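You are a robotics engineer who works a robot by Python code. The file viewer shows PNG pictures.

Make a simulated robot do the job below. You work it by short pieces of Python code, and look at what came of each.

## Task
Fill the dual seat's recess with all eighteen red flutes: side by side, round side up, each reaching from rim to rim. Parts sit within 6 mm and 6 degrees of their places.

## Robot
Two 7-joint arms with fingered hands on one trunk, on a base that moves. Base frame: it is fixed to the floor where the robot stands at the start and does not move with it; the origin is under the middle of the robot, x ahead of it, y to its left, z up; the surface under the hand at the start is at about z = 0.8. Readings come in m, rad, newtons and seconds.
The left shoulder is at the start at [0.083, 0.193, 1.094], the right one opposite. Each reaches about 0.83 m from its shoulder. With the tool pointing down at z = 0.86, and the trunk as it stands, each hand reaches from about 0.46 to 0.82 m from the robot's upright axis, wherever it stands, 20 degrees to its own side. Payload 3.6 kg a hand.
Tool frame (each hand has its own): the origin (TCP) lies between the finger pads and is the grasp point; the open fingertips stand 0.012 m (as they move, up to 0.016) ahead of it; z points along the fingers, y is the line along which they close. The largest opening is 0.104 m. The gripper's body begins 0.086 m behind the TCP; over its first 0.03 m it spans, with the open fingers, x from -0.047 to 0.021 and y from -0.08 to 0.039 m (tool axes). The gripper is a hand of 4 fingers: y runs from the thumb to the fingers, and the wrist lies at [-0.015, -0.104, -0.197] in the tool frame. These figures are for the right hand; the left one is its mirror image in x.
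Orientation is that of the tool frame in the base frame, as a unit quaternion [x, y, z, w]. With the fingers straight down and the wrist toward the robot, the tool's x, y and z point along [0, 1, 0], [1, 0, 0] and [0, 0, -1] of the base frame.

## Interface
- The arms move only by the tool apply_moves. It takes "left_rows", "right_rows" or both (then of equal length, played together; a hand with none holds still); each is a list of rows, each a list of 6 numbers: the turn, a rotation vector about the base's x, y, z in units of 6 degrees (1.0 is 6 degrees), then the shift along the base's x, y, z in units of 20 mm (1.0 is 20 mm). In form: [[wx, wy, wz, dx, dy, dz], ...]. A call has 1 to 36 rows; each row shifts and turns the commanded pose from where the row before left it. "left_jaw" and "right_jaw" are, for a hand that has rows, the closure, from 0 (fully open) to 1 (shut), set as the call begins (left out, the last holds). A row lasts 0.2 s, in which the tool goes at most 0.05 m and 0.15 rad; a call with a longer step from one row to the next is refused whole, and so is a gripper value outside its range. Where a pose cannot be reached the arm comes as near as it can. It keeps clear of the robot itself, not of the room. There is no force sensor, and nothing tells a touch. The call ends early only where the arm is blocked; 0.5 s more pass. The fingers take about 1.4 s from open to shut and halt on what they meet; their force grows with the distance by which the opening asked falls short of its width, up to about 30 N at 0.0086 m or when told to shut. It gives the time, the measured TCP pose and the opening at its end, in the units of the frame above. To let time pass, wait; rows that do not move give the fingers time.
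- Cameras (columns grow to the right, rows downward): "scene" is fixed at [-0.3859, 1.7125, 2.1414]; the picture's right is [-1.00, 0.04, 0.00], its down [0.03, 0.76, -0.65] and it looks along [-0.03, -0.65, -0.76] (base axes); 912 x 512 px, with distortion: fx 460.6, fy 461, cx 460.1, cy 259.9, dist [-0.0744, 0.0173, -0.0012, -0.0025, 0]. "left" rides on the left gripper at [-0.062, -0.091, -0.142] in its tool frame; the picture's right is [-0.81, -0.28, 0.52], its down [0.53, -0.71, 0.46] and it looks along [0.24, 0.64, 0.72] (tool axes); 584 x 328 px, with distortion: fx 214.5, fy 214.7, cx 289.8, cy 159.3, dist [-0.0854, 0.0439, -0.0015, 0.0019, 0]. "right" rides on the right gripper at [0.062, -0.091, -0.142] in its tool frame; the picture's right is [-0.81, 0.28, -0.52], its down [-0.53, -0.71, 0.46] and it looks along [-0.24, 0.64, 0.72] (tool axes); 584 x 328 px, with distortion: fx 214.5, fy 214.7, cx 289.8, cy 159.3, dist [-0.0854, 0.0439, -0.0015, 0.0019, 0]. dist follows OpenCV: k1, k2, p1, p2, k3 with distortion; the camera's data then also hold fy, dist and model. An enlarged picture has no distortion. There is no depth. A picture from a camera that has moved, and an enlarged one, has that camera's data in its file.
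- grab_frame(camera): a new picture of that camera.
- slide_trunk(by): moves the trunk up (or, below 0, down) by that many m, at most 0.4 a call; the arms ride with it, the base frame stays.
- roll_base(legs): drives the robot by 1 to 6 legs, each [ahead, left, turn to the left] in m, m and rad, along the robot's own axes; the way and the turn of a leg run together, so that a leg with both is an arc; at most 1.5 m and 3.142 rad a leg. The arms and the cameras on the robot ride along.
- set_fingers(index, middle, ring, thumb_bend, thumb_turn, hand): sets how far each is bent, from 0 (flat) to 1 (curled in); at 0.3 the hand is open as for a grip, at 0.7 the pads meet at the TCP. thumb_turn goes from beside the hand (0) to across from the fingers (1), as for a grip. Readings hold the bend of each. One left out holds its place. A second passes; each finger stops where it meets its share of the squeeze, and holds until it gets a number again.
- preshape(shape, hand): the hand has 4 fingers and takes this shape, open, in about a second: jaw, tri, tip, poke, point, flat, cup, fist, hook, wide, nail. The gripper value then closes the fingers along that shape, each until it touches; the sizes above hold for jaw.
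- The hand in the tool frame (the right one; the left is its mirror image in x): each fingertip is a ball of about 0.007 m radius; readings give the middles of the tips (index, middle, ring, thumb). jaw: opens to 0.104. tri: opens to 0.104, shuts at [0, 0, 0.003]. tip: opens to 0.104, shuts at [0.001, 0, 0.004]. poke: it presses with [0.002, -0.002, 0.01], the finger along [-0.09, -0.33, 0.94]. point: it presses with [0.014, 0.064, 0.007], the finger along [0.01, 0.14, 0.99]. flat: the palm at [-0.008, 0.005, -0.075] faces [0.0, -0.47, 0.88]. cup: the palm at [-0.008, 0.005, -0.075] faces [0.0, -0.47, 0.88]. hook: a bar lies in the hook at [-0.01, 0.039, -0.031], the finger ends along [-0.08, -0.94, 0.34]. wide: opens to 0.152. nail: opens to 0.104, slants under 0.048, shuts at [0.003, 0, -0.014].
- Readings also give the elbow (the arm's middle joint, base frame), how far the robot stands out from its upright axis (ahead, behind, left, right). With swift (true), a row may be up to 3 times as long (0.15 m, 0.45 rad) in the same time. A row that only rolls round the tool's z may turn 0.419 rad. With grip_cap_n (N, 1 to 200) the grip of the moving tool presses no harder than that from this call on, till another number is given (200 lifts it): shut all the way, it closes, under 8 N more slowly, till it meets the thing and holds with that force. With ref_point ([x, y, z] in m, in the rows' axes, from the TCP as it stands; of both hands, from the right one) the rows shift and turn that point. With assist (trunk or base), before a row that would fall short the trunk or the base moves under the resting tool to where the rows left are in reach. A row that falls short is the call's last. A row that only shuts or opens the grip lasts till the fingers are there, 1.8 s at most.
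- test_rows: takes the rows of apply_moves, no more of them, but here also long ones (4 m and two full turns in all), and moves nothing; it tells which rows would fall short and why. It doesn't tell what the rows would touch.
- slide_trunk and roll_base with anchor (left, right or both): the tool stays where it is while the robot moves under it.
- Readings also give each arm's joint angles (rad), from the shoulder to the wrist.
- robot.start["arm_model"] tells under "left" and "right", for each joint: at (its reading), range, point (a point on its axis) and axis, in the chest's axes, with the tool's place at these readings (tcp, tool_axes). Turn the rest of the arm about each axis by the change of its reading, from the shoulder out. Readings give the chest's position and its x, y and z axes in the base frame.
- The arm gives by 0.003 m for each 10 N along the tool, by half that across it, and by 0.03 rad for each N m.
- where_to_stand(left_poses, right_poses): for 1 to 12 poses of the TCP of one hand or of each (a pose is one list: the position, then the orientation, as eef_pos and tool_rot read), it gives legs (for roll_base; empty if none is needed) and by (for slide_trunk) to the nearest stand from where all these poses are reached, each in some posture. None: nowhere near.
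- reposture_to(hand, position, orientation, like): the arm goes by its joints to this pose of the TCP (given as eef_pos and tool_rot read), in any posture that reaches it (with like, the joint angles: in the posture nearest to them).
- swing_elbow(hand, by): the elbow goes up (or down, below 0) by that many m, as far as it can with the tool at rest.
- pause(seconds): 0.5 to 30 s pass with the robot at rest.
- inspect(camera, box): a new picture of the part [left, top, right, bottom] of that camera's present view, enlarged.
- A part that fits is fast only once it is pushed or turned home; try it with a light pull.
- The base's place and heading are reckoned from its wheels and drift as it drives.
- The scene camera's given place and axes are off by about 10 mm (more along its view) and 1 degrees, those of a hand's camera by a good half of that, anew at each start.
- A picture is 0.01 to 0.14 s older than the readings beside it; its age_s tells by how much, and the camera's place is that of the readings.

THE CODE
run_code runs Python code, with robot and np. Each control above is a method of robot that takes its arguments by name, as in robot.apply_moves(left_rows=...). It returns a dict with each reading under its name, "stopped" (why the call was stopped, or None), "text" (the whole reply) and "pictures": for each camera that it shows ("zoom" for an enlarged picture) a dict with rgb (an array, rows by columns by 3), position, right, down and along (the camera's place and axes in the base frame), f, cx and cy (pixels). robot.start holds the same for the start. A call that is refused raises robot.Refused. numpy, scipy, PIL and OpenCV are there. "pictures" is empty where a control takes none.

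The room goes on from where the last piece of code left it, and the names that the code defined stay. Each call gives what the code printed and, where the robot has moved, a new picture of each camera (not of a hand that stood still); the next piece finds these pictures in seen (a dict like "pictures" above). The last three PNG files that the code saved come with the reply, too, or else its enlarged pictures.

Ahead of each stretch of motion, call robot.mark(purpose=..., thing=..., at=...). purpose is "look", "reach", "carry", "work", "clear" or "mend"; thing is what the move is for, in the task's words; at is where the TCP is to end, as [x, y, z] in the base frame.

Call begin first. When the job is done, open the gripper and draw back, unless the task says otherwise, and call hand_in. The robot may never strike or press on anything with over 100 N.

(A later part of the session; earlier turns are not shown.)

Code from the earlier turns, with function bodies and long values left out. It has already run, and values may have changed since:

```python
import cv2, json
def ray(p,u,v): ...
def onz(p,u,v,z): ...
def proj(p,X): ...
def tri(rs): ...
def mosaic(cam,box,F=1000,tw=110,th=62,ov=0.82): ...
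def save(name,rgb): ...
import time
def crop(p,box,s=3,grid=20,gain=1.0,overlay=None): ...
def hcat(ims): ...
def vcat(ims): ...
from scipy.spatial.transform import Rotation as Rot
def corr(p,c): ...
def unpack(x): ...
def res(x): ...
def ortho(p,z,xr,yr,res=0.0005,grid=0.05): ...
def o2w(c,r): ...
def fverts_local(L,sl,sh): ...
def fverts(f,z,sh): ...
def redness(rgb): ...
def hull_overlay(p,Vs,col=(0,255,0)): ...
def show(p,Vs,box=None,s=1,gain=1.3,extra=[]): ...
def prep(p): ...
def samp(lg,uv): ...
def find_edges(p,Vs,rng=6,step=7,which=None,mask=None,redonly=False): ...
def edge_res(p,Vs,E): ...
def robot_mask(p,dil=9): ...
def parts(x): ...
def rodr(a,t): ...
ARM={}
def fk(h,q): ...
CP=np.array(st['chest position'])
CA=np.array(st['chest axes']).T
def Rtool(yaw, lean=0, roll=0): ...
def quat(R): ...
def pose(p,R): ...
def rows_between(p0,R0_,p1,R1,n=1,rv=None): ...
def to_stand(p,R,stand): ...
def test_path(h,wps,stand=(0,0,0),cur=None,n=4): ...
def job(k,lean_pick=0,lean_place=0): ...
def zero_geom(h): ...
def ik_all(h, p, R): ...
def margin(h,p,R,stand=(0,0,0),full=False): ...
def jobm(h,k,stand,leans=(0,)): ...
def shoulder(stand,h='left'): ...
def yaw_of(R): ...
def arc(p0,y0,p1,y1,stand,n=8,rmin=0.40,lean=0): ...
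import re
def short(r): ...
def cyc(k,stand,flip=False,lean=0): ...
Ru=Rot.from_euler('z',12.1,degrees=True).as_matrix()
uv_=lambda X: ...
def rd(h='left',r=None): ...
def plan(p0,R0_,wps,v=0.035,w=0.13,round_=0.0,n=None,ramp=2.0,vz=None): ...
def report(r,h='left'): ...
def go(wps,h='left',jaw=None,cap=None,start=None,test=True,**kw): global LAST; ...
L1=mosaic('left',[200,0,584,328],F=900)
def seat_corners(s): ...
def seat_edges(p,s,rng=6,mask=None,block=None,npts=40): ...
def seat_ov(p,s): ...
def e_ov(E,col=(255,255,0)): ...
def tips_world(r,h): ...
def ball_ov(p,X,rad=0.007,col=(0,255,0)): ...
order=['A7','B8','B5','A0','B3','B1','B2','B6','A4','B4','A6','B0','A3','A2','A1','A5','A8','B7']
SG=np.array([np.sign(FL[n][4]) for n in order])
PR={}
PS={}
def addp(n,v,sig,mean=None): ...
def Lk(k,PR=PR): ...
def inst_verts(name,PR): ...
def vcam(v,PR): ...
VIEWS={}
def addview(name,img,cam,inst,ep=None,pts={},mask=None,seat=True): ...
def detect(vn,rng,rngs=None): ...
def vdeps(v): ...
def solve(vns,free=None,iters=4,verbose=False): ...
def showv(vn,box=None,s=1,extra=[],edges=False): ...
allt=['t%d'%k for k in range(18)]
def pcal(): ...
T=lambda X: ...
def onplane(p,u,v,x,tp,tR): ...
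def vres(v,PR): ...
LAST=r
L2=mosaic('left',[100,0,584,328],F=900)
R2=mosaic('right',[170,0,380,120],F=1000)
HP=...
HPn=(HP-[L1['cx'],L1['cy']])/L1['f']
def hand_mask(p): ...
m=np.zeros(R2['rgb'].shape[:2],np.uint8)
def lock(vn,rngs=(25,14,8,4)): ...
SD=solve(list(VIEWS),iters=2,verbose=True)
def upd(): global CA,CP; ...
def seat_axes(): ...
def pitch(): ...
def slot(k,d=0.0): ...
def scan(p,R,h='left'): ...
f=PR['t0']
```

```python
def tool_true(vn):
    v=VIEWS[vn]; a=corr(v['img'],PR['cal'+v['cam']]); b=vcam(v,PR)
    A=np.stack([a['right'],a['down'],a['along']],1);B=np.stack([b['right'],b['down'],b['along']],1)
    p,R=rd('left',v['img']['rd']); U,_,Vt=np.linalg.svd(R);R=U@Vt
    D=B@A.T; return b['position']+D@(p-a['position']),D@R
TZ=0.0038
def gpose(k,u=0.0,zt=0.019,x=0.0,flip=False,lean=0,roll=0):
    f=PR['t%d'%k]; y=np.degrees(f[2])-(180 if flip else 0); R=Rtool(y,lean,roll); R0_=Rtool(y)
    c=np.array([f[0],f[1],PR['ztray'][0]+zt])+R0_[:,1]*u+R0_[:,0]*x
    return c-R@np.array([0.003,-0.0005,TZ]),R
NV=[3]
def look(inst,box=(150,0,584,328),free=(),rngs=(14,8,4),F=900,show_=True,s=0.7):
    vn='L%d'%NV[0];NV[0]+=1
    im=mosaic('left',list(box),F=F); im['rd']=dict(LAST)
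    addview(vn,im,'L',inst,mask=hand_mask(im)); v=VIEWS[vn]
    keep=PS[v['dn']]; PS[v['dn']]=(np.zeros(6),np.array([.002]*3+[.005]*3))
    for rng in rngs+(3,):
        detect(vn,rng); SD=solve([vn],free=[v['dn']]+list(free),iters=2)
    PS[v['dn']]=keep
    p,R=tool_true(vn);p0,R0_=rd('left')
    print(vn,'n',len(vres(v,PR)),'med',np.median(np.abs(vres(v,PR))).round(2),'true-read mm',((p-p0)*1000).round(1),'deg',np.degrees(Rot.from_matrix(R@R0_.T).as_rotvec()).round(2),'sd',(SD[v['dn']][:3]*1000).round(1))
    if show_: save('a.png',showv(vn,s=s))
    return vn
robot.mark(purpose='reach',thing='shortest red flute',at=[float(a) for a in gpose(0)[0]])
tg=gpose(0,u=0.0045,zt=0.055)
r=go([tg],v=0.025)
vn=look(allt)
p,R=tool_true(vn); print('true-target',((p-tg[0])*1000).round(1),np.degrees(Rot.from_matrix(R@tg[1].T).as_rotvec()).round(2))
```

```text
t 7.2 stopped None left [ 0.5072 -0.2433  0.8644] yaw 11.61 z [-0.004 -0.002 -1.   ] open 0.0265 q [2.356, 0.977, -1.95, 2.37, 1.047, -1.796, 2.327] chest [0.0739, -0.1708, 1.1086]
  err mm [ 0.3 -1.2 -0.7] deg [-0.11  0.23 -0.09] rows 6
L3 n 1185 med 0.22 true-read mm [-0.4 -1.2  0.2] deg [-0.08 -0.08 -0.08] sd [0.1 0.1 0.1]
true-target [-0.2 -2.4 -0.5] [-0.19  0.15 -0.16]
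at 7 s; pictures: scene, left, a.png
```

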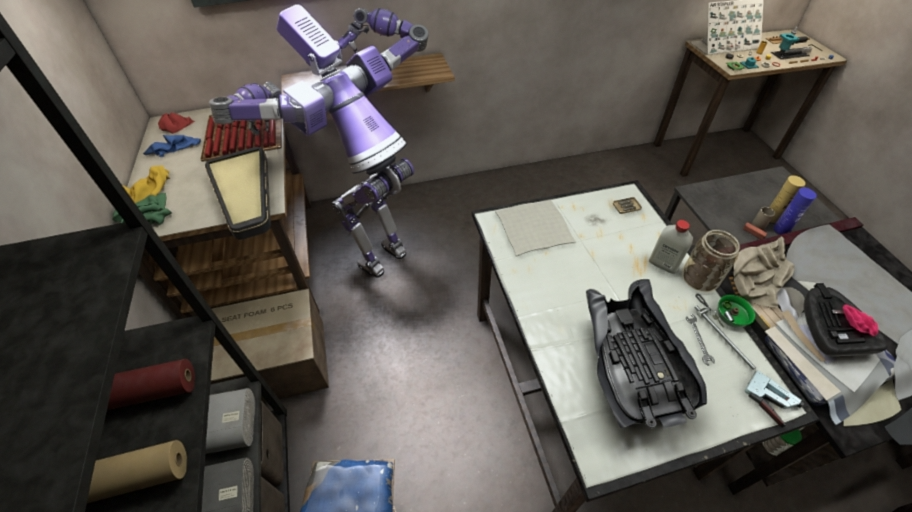

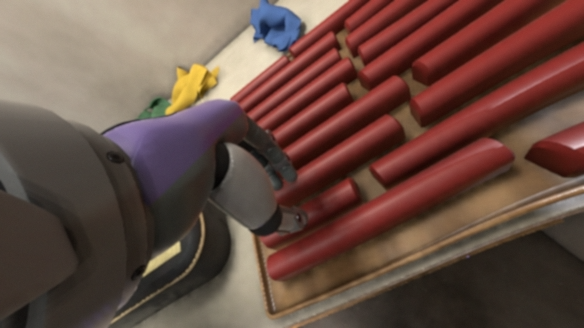

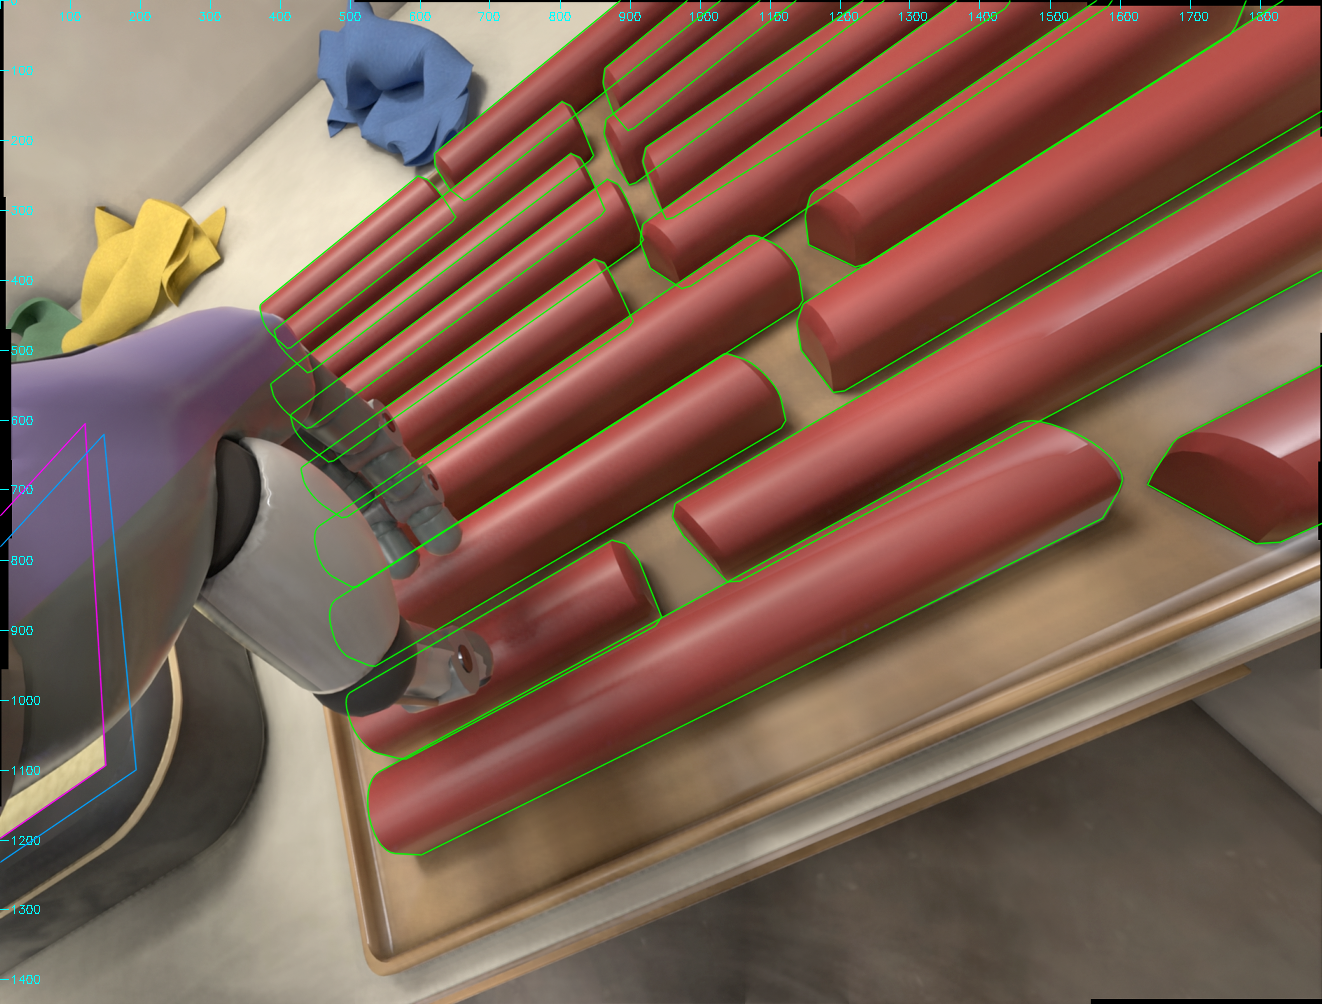

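```python
r=go([gpose(0,u=0.0045,zt=0.031),gpose(0,u=-0.005,zt=0.029)],start=tool_true(vn),v=[0.012,0.004],ramp=1)
PR['t16b']=PR['t16'].copy(); addp('t16b',PR['t16'],[.01,.01,.1])
cur=[n if n!='t16' else 't16b' for n in allt]
vn=look(cur,free=['t16b'],rngs=(25,14,8,4))
print(uv_([*PR['t16b'][:2],0]),np.degrees(PR['t16b'][2]),LAST['left_fingertips'],LAST['left_bend'])
p,R=tool_true(vn); print(((p-gpose(0,zt=0)[0])@Ru*1000).round(1))
```

```text
t 8.6 stopped None left [ 0.4979 -0.2421  0.8412] yaw 11.61 z [-0.004 -0.002 -1.   ] open 0.0265 q [2.286, 0.956, -1.972, 2.382, 0.983, -1.791, 2.388] chest [0.0739, -0.1709, 1.1085]
  err mm [0.3 1.9 2.1] deg [-0.11  0.23 -0.09] rows 6
L4 n 1168 med 0.23 true-read mm [-0.5  0.3 -0.1] deg [-0.06 -0.02  0.12] sd [0.1 0.1 0.1]
[ 0.4022 -0.3932  0.    ] 15.080117774318614 [[-0.006, 0.0199, 0.0044], [0.0104, 0.0207, 0.0034], [0.0271, 0.0216, -0.0003], [0.0, -0.0223, 0.0035]] [0.6, 0.59, 0.59, 0.6, 1.0]
[-4.8  2.2 31. ]
at 9 s; pictures: scene, left, a.png
```

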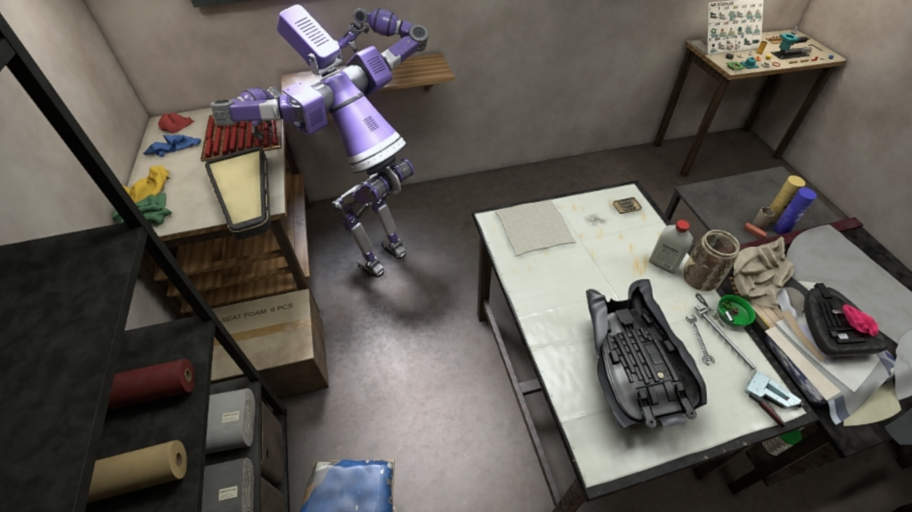

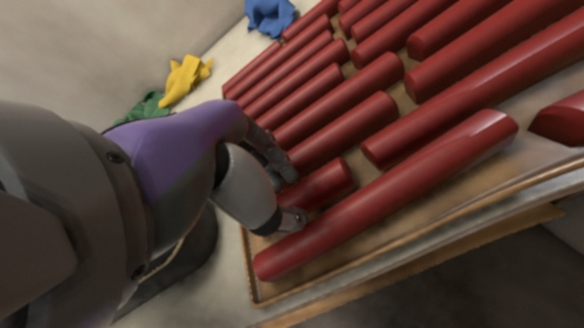

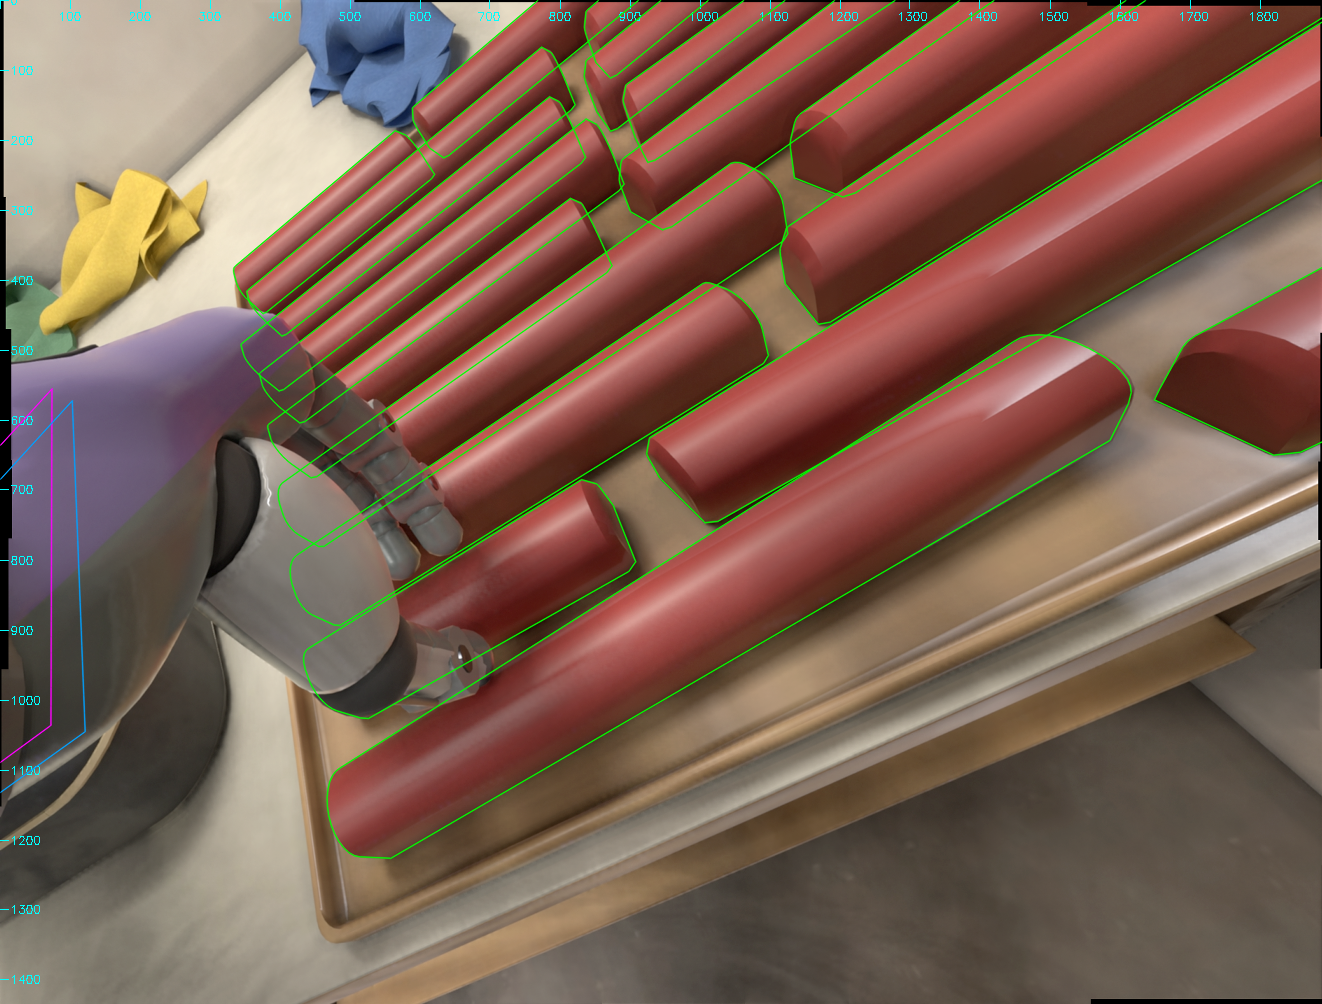

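```python
p,R=tool_true(vn)
tg=gpose(0,u=0.0005,zt=0.020,x=0.002); mid=gpose(0,u=-0.001,zt=0.027,x=0.002)
r=go([mid,tg],start=(p,R),v=0.005,ramp=1)
addp('t16c',PR['t16b'],[.005,.005,.05]); addp('t0b',PR['t0'],[.005,.005,.05]); addp('t10b',PR['t10'],[.005,.005,.05])
cur=[{'t16b':'t16c','t0':'t0b','t10':'t10b'}.get(n,n) for n in cur]
vn=look(cur,free=['t16c','t0b','t10b'])
for a,b in (('t16c','t16b'),('t0b','t0'),('t10b','t10')): print(a,((np.r_[(PR[a]-PR[b])[:2],0]@Ru)*1000).round(1),np.degrees(PR[a][2]-PR[b][2]).round(2))
p,R=tool_true(vn); print(((p-gpose(0,zt=0)[0])@Ru*1000).round(1),LAST['left_fingertips'])
```

```text
t 9.9 stopped None left [ 0.5027 -0.2431  0.8345] yaw 11.70 z [ 0.018  0.003 -1.   ] open 0.0266 q [2.265, 0.949, -1.986, 2.365, 0.939, -1.791, 2.391] chest [0.0732, -0.1709, 1.108]
  err mm [ 0.1 -2.2  4.4] deg [ 0.19 -1.04  0.  ] rows 4
L5 n 1152 med 0.23 true-read mm [-0.5  0.9  0.5] deg [0.11 0.05 0.07] sd [0.1 0.1 0. ]
t16c [-0.9 -0.2  0. ] 0.26
t0b [-0.1 -0.2  0. ] 0.3
t10b [ 0.1 -0.3  0. ] -0.12
[-0.1  0.9 24.9] [[-0.006, 0.0199, 0.0044], [0.0106, 0.019, 0.0029], [0.0271, 0.0216, -0.0003], [0.0, -0.0223, 0.0035]]
at 10 s; pictures: scene, left, a.png
```

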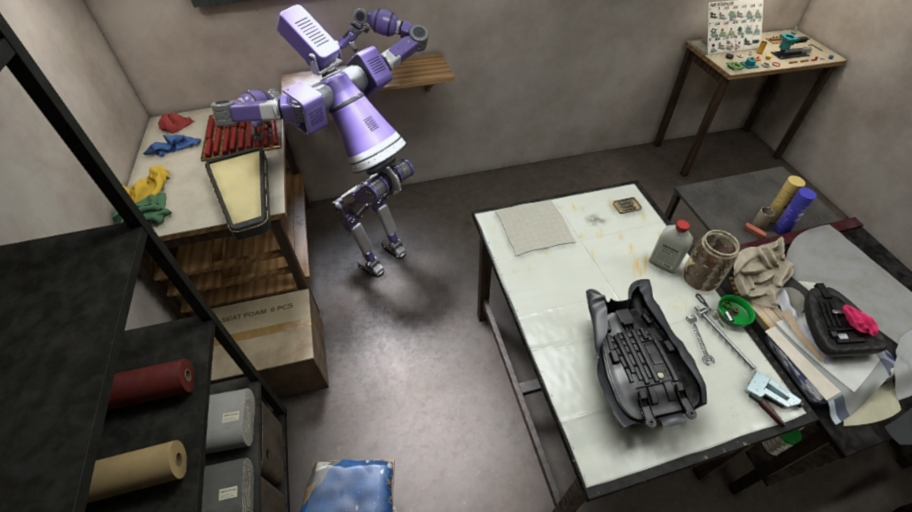

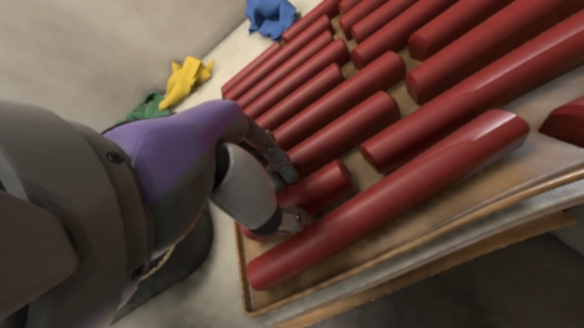

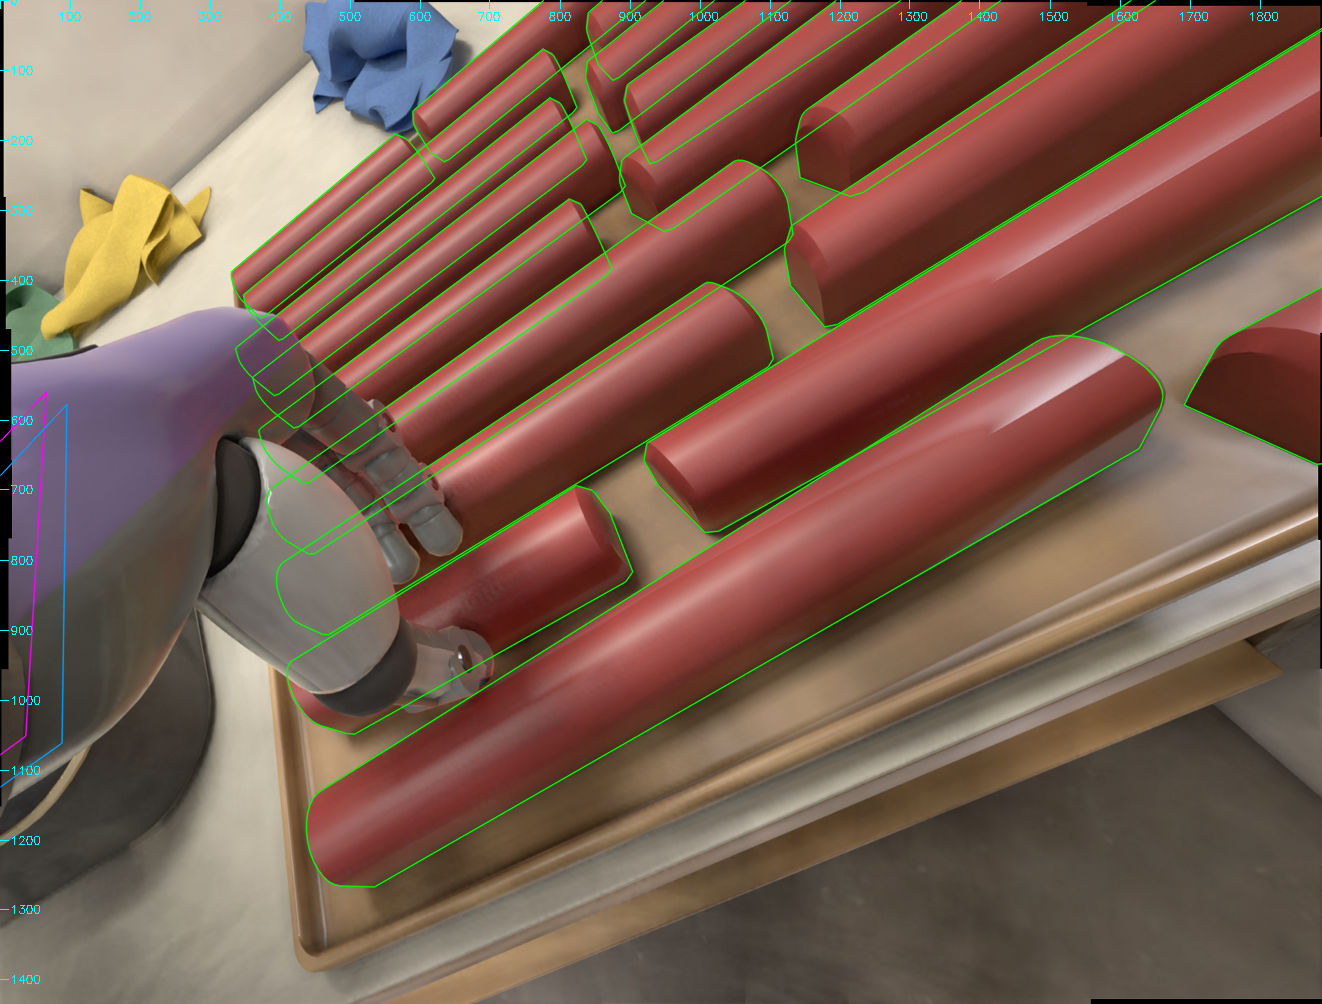

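```python
r=robot.apply_moves(left_rows=[[0]*6],left_jaw=1.0,grip_cap_n=8); LAST=r; report(r); print(r['left_fingertips'],r['left_bend'])
addp('t0c',PR['t0b'],[.005,.005,.05]); cur=[{'t0b':'t0c'}.get(n,n) for n in cur]
vn=look(cur,free=['t0c'])
for a,b in (('t0c','t0b'),): print(a,((np.r_[(PR[a]-PR[b])[:2],0]@Ru)*1000).round(1),np.degrees(PR[a][2]-PR[b][2]).round(2))
p,R=tool_true(vn); print(((p-gpose(0,zt=0)[0])@Ru*1000).round(1))
save('b.png',showv(vn,[400,550,1000,1100],2.2))
```

```text
t 10.8 stopped None left [ 0.5042 -0.2427  0.8318] yaw 11.86 z [ 0.011  0.004 -1.   ] open 0.0185 q [2.264, 0.949, -1.984, 2.36, 0.946, -1.785, 2.388] chest [0.0735, -0.171, 1.1079]
[[-0.0061, 0.0143, 0.0044], [0.011, 0.0149, 0.0022], [0.0283, 0.0127, 0.0017], [0.0003, -0.0175, 0.0035]] [0.64, 0.65, 0.66, 0.62, 1.0]
L6 n 1216 med 0.28 true-read mm [ 0.2 -0.2  1.6] deg [ 0.03 -0.08  0.04] sd [0.1 0.1 0. ]
t0c [-0.9  0.   0. ] 0.87
[ 1.9 -0.3 23.3]
at 11 s; pictures: scene, left, a.png, b.png
```

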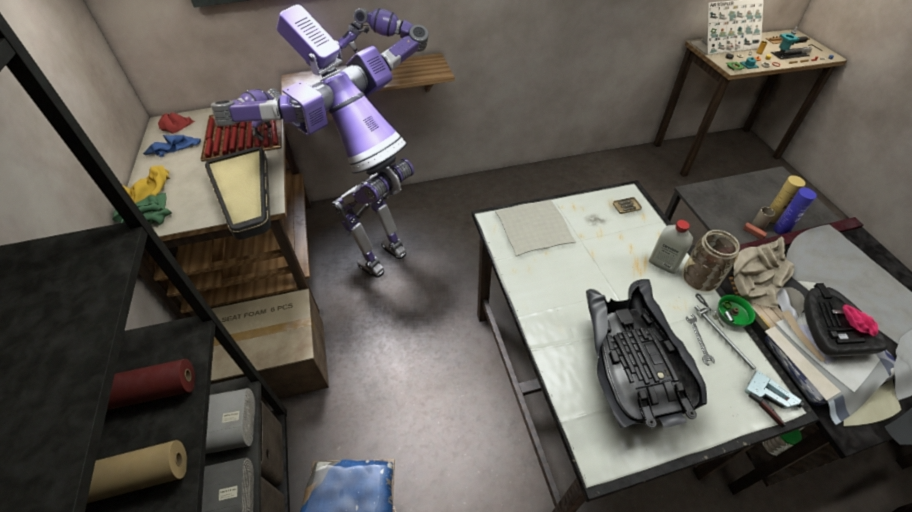

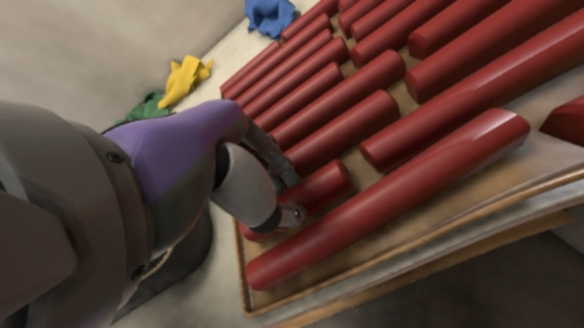

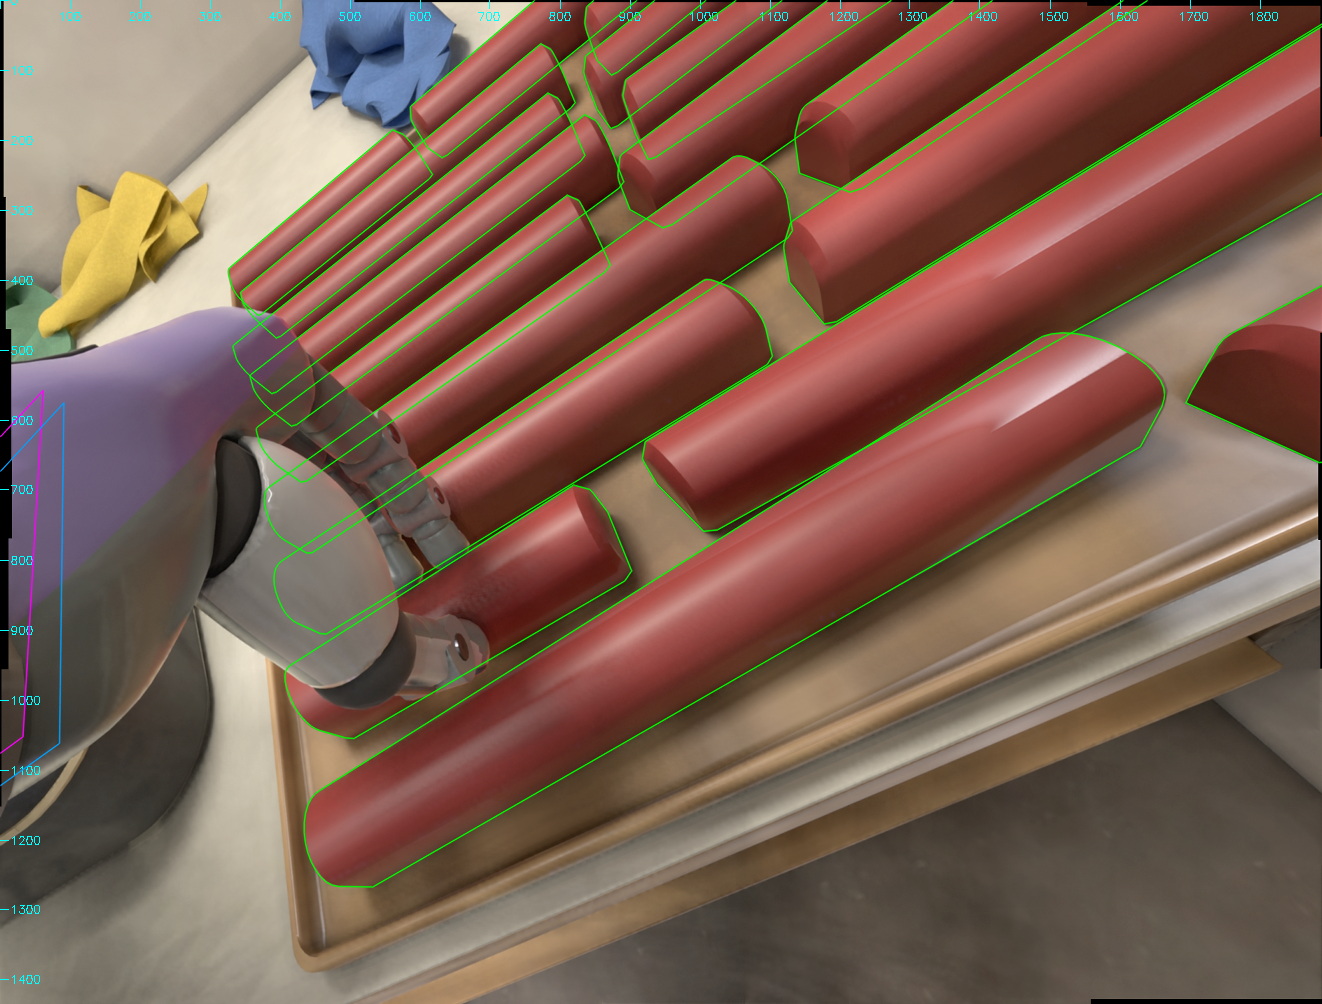

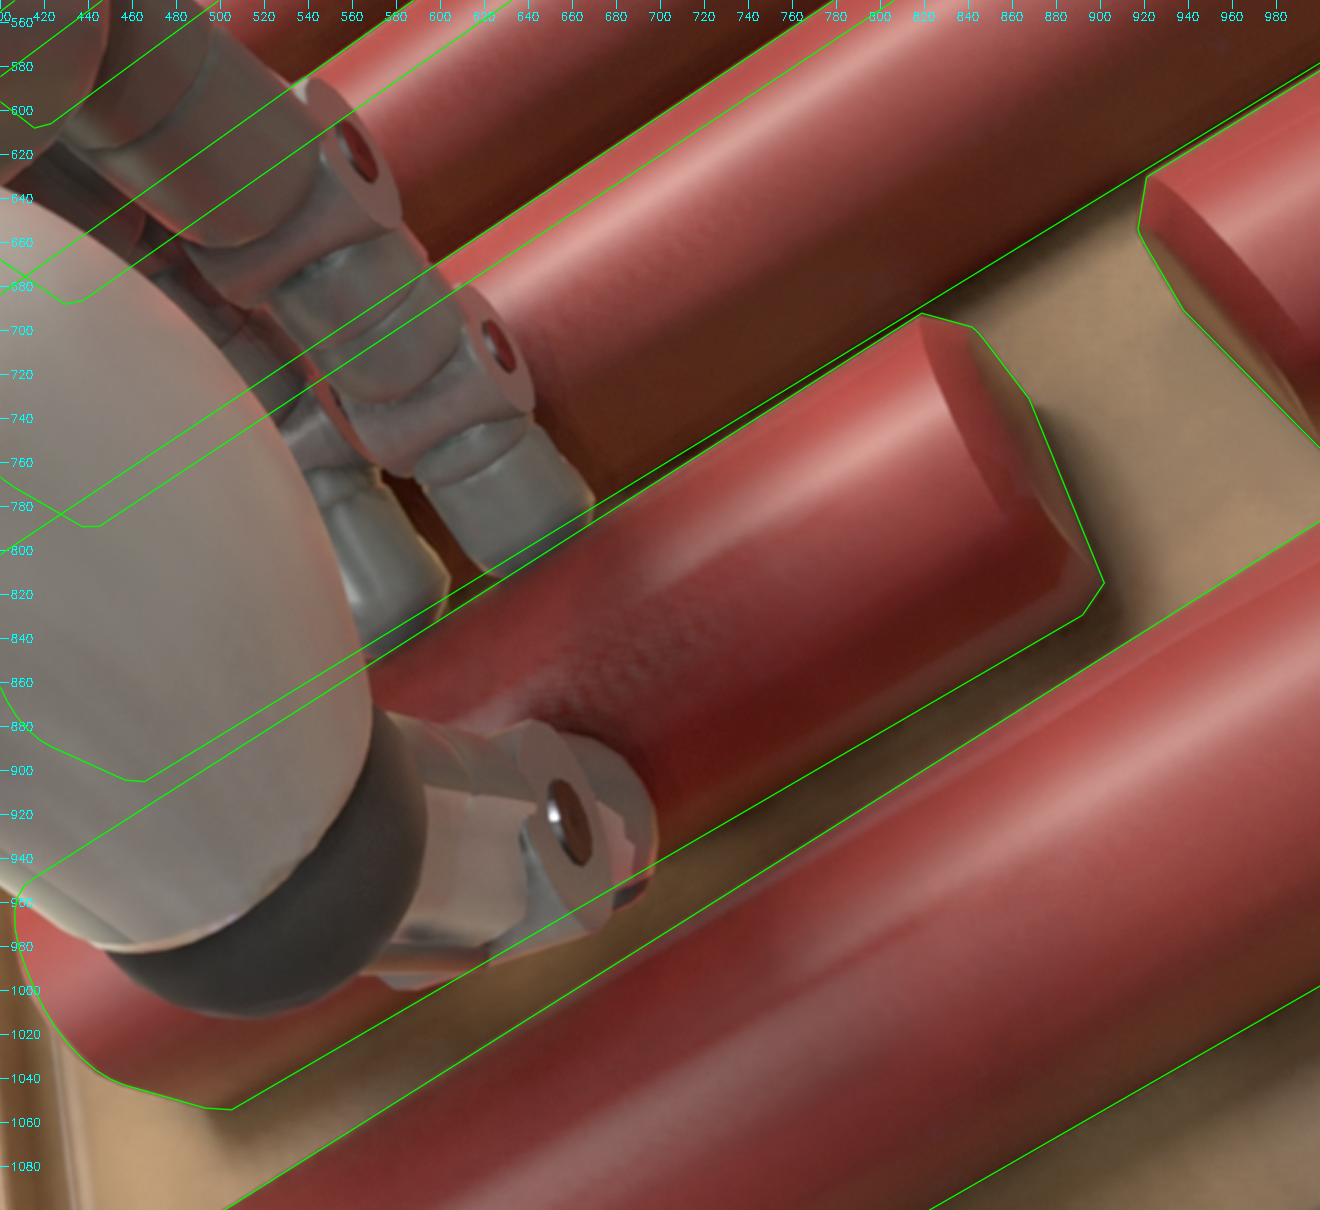

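```python
def flute_frame(f,z):  # origin at bottom centre; x across (toward +u), y along
    return np.array([f[0],f[1],z]),Rot.from_euler('z',f[2]).as_matrix()
_iv=inst_verts
def inst_verts(name,PR):
    if name[0]=='h':
        k=int(re.match(r'[a-z](\d+)',name).group(1)); f=PR[name]; R=Rot.from_rotvec(f[3:]).as_matrix()@HB[name]
        return (fverts_local(Lk(k,PR),SG[k]*PR['len'][2],PR['shape'])-AX)@R.T+f[:3]
    return _iv(name,PR)
AX=np.array([0,0,0.0157]); HB={}
def rel(pt,Rt,pf,Rf): return Rt.T@(pf-pt),Rt.T@Rf
def add_held(name,HOLD):
    p,R=rd('left'); HB[name]=R@HOLD[1]; addp(name,np.r_[p+R@HOLD[0],0,0,0],[.003,.003,.003,.08,.08,.08])
def held_rel(vn,name):
    f=PR[name]; return rel(*tool_true(vn),f[:3],Rot.from_rotvec(f[3:]).as_matrix()@HB[name])
def phold(H): print('hold axis centre mm',(H[0]*1000).round(1),'across',H[1][:,0].round(3),'along',H[1][:,1].round(3),'up',H[1][:,2].round(3))
pf,Rf=flute_frame(PR['t0c'],PR['ztray'][0]); HOLD=rel(*tool_true(vn),pf+AX,Rf); phold(HOLD)
robot.mark(purpose='carry',thing='shortest red flute',at=[float(a) for a in slot(0)+[0,0,0.028]])
p,R=rd(); r=go([(p+[0,0,0.055],R)],v=0.015,ramp=1.5); print(r['left_fingertips'])
cur=[n for n in cur if n!='t0c']; add_held('h0a',HOLD)
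vn=look(cur+['h0a'],free=['h0a']); HOLD=held_rel(vn,'h0a'); phold(HOLD)
```

```text
hold axis centre mm [ 3.1 -3.5 11.3] across [0.017 1.    0.013] along [ 1.    -0.017  0.002] up [ 0.002  0.013 -1.   ]
t 12.5 stopped None left [ 0.5033 -0.2393  0.8831] yaw 11.77 z [ 0.004  0.002 -1.   ] open 0.0 q [2.384, 0.986, -1.902, 2.398, 1.1, -1.843, 2.321] chest [0.0743, -0.1726, 1.1058]
  err mm [-0.9  3.4 -3.7] deg [-0.12  0.4  -0.09] rows 6
[[-0.0061, 0.0045, 0.004], [0.0106, 0.004, 0.0045], [0.0281, 0.0041, 0.0003], [0.0003, -0.0077, 0.0029]]
L7 n 1174 med 0.23 true-read mm [-1.4 -0.4  0.2] deg [ 0.06 -0.05  0.02] sd [0.1 0.1 0.1]
hold axis centre mm [ 0.4 -2.2 13.6] across [-0.018  0.998 -0.061] along [ 1.     0.017 -0.017] up [-0.015 -0.062 -0.998]
at 12 s; pictures: scene, left, a.png
```

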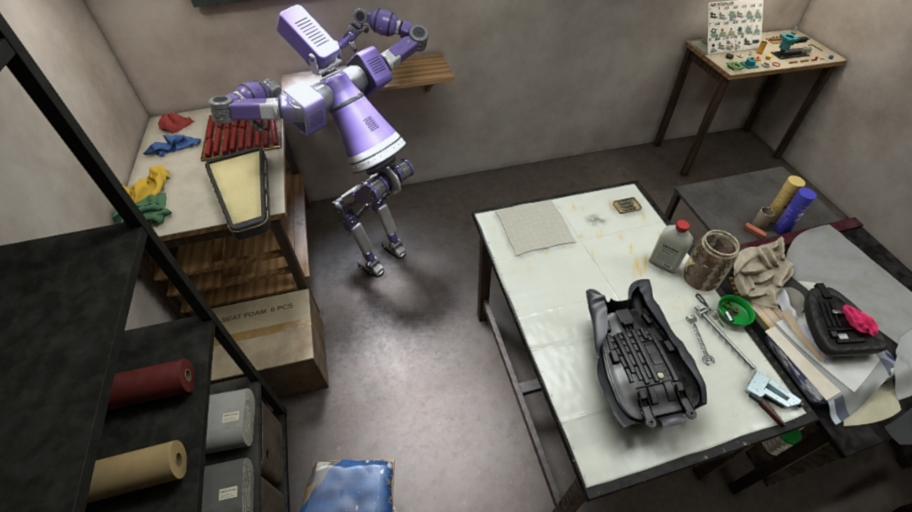

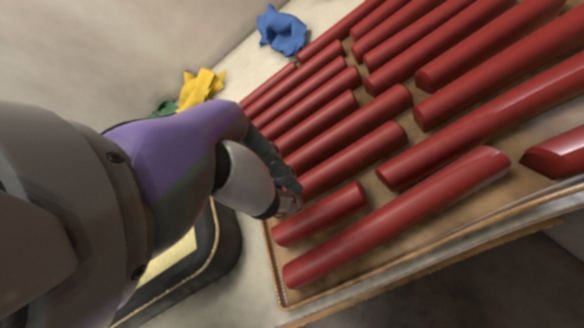

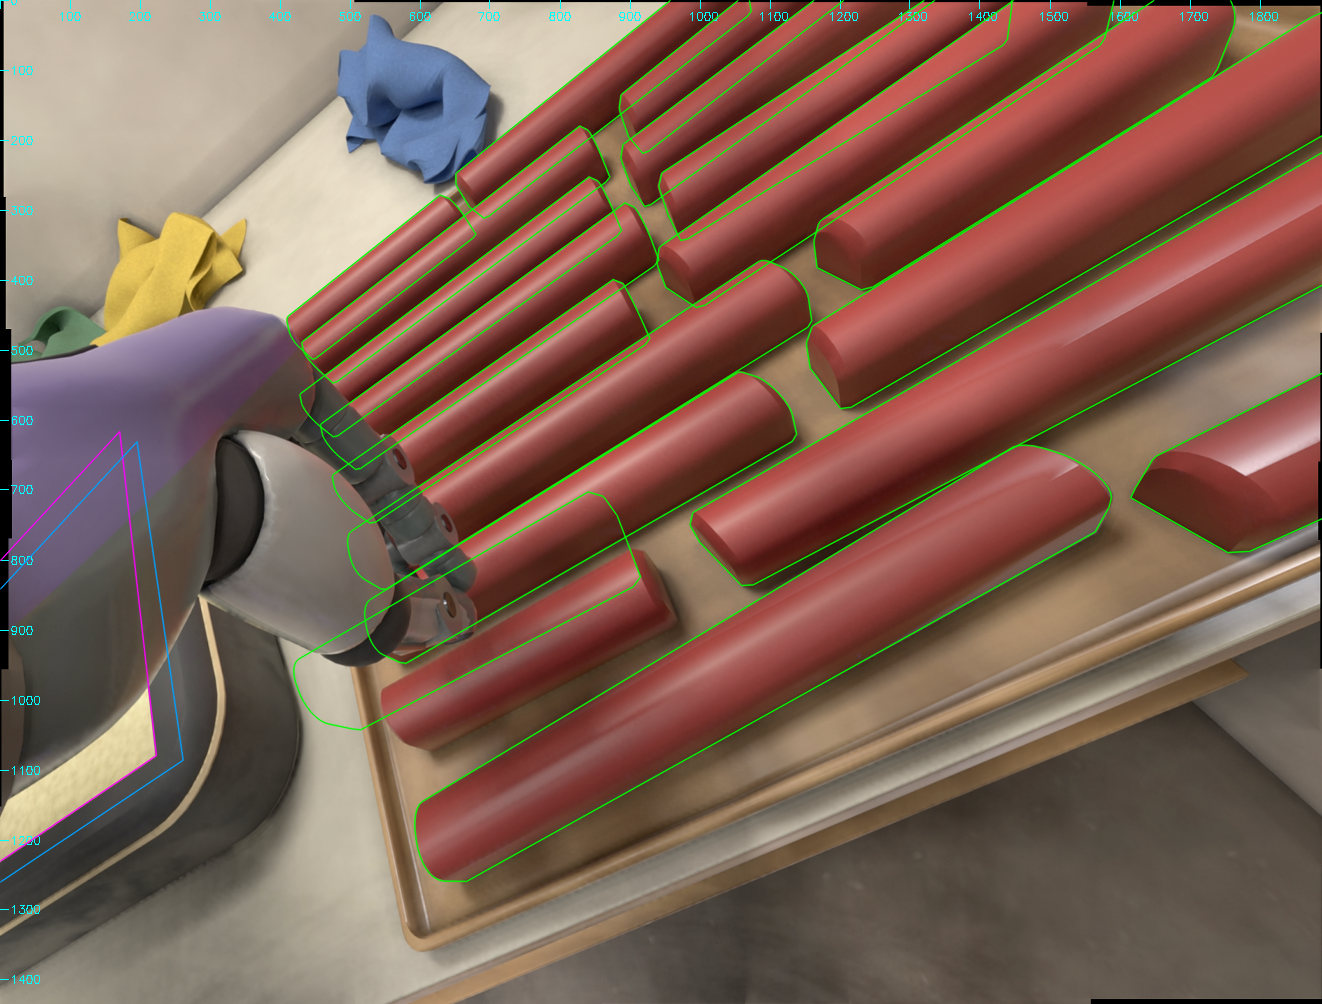

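```python
addp('t0d',PR['t0c'],[.005,.005,.05]); addp('t16d',PR['t16c'],[.005,.005,.05]); addp('t10d',PR['t10b'],[.005,.005,.05])
cur=[{'t16c':'t16d','t10b':'t10d'}.get(n,n) for n in cur]+['t0d']
v=VIEWS[vn]; v['inst']=list(cur); keep=PS[v['dn']]; PS[v['dn']]=(np.zeros(6),np.array([.002]*3+[.005]*3))
for rng in (14,8,4,3): detect(vn,rng); solve([vn],free=[v['dn'],'t0d','t16d','t10d'],iters=2)
PS[v['dn']]=keep
for n in ('t0d','t16d','t10d'): print(n,uv_([*PR[n][:2],0])[:2],np.degrees(PR[n][2]).round(2))
pa=vcam(VIEWS['L2'],PR);pb=vcam(VIEWS['R2'],PR); tp,tR=tool_true('L2')
X=np.array(L2['rd']['left_fingertips'])@tR.T+tp
def balls(p,X): return ball_ov(p,X[:3],0.007)+ball_ov(p,X[3:],0.008)
X2=X+tR@np.array([-.003,-.0018,-.002])
save('a.png',hcat([crop(L2,[720,660,950,1030],3,gain=1.6,overlay=balls(pa,X)+[(a,(255,0,0)) for a,b in balls(pa,X2)]),crop(R2,[490,0,640,130],6,gain=1.8,overlay=balls(pb,X)+[(a,(255,0,0)) for a,b in balls(pb,X2)])]))
```

```text
t0d [ 0.44  -0.339] 11.31
t16d [ 0.4014 -0.3932] 15.41
t10d [ 0.4808 -0.3737] 11.42
at 12 s; pictures: a.png
```

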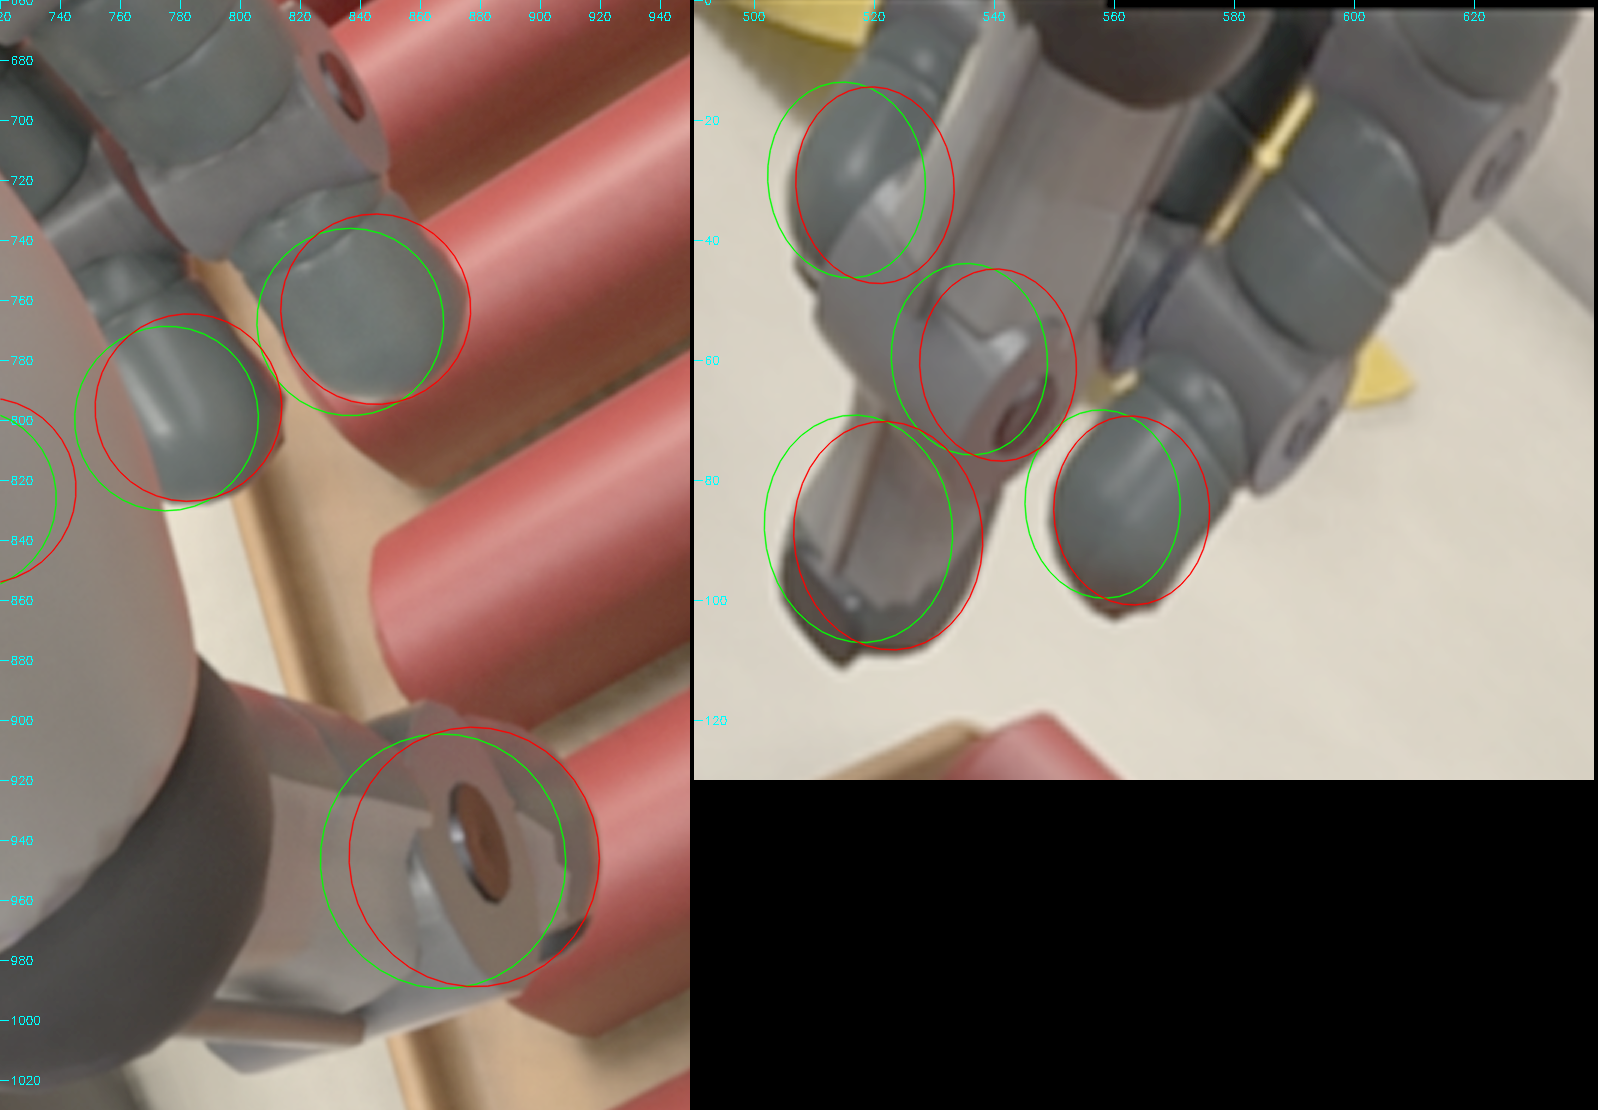

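```python
uvt=proj(pa,X2); print(uvt.round(1))
VIEWS['L2']['tips']=[(i,uvt[i]) for i in (0,1,3)]*16; VIEWS['L2']['tipsw']=tips_world(L2['rd'],'left')
VIEWS['L1']['tips']=[]
for n in VIEWS:
    if VIEWS[n]['dn']: PS[VIEWS[n]['dn']]=(np.zeros(6),np.array([.0008]*3+[.002]*3))
for n in PR:
    if n[0] in 'th' : PS[n]=(PR[n].copy(),np.maximum(PS[n][1],0.02))
t0=time.time()
SD=solve(list(VIEWS),iters=3,verbose=True); pcal(); print(SD['calL'],PR['bc'],time.time()-t0)
print((vres(VIEWS['L2'],PR)[-6:]*7).round(1))
pa=vcam(VIEWS['L2'],PR);pb=vcam(VIEWS['R2'],PR); tp,tR=tool_true('L2')
X=np.array(L2['rd']['left_fingertips'])@tR.T+tp
save('a.png',hcat([crop(L2,[720,660,950,1030],3,gain=1.6,overlay=balls(pa,X)),crop(R2,[490,0,640,130],6,gain=1.8,overlay=balls(pb,X))]))
```

```text
[[845.1 762.8]
 [782.7 795.6]
 [714.3 823.3]
 [877.8 945. ]]
R0 1032 med|r| 0.13 d [ 0.2 -0.8 -0.6] [ 0.04 -0.04  0.05]
L0 818 med|r| 0.14 d [-0.  -0.4 -0.9] [-0.08  0.12  0.01]
S0 529 med|r| 0.14 d  
S2 543 med|r| 0.14 d  
L1 80 med|r| 0.05 d [0.4 0.  0.9] [-0.06 -0.01  0.03]
R1 626 med|r| 0.09 d [-0.6  0.5  0.2] [ 0.04  0.04 -0.03]
L2 1523 med|r| 0.18 d [-0.1 -0.3  0.3] [ 0.13  0.03 -0.05]
R2 464 med|r| 0.13 d [-0.1 -0.1  0.5] [-0.01 -0.   -0.02]
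L3 1185 med|r| 0.17 d [ 0.8  0.1 -0.4] [ 0.12  0.07 -0.01]
L4 1168 med|r| 0.21 d [-0.   0.4  0.4] [-0.03 -0.   -0.1 ]
L5 1152 med|r| 0.19 d [-0.6  0.2  0.4] [-0.08 -0.08  0.06]
L6 1216 med|r| 0.21 d [-0.4 -0.9 -0.5] [ 0.05 -0.05 -0.02]
L7 1246 med|r| 0.16 d [ 0.5  0.5 -0.7] [-0.02 -0.05  0.07]
calL [ -2.7   2.2 -11.5] [-0.15 -0.26 -0.18]
calR [-8.1  2.6  6.1] [0.44 0.28 0.16]
calS [ -6.2  11.2 -15.4] [-0.47  0.03  0.57]
seat [0.5084 0.1671 1.9536 0.8627 0.0129 0.4718 0.1121 0.233 ] 111.93 ztray [0.8055] shape [2.4900e-02 1.6200e-02 2.8600e-02 1.7000e-03 4.7000e-03 2.9000e-03
 1.9749e+00] len [0.11297 0.00668 0.14354] ep [ 0.0003  0.0028 -0.0075]
[0.00027454 0.00033315 0.00120366 0.00110538 0.00106999 0.00140668] [0.30848007 0.28275392 0.79882762] 36.23460149765015
[-0.1  1.3  0.7  0.7 -1.1 -1.3]
at 12 s; pictures: a.png
```

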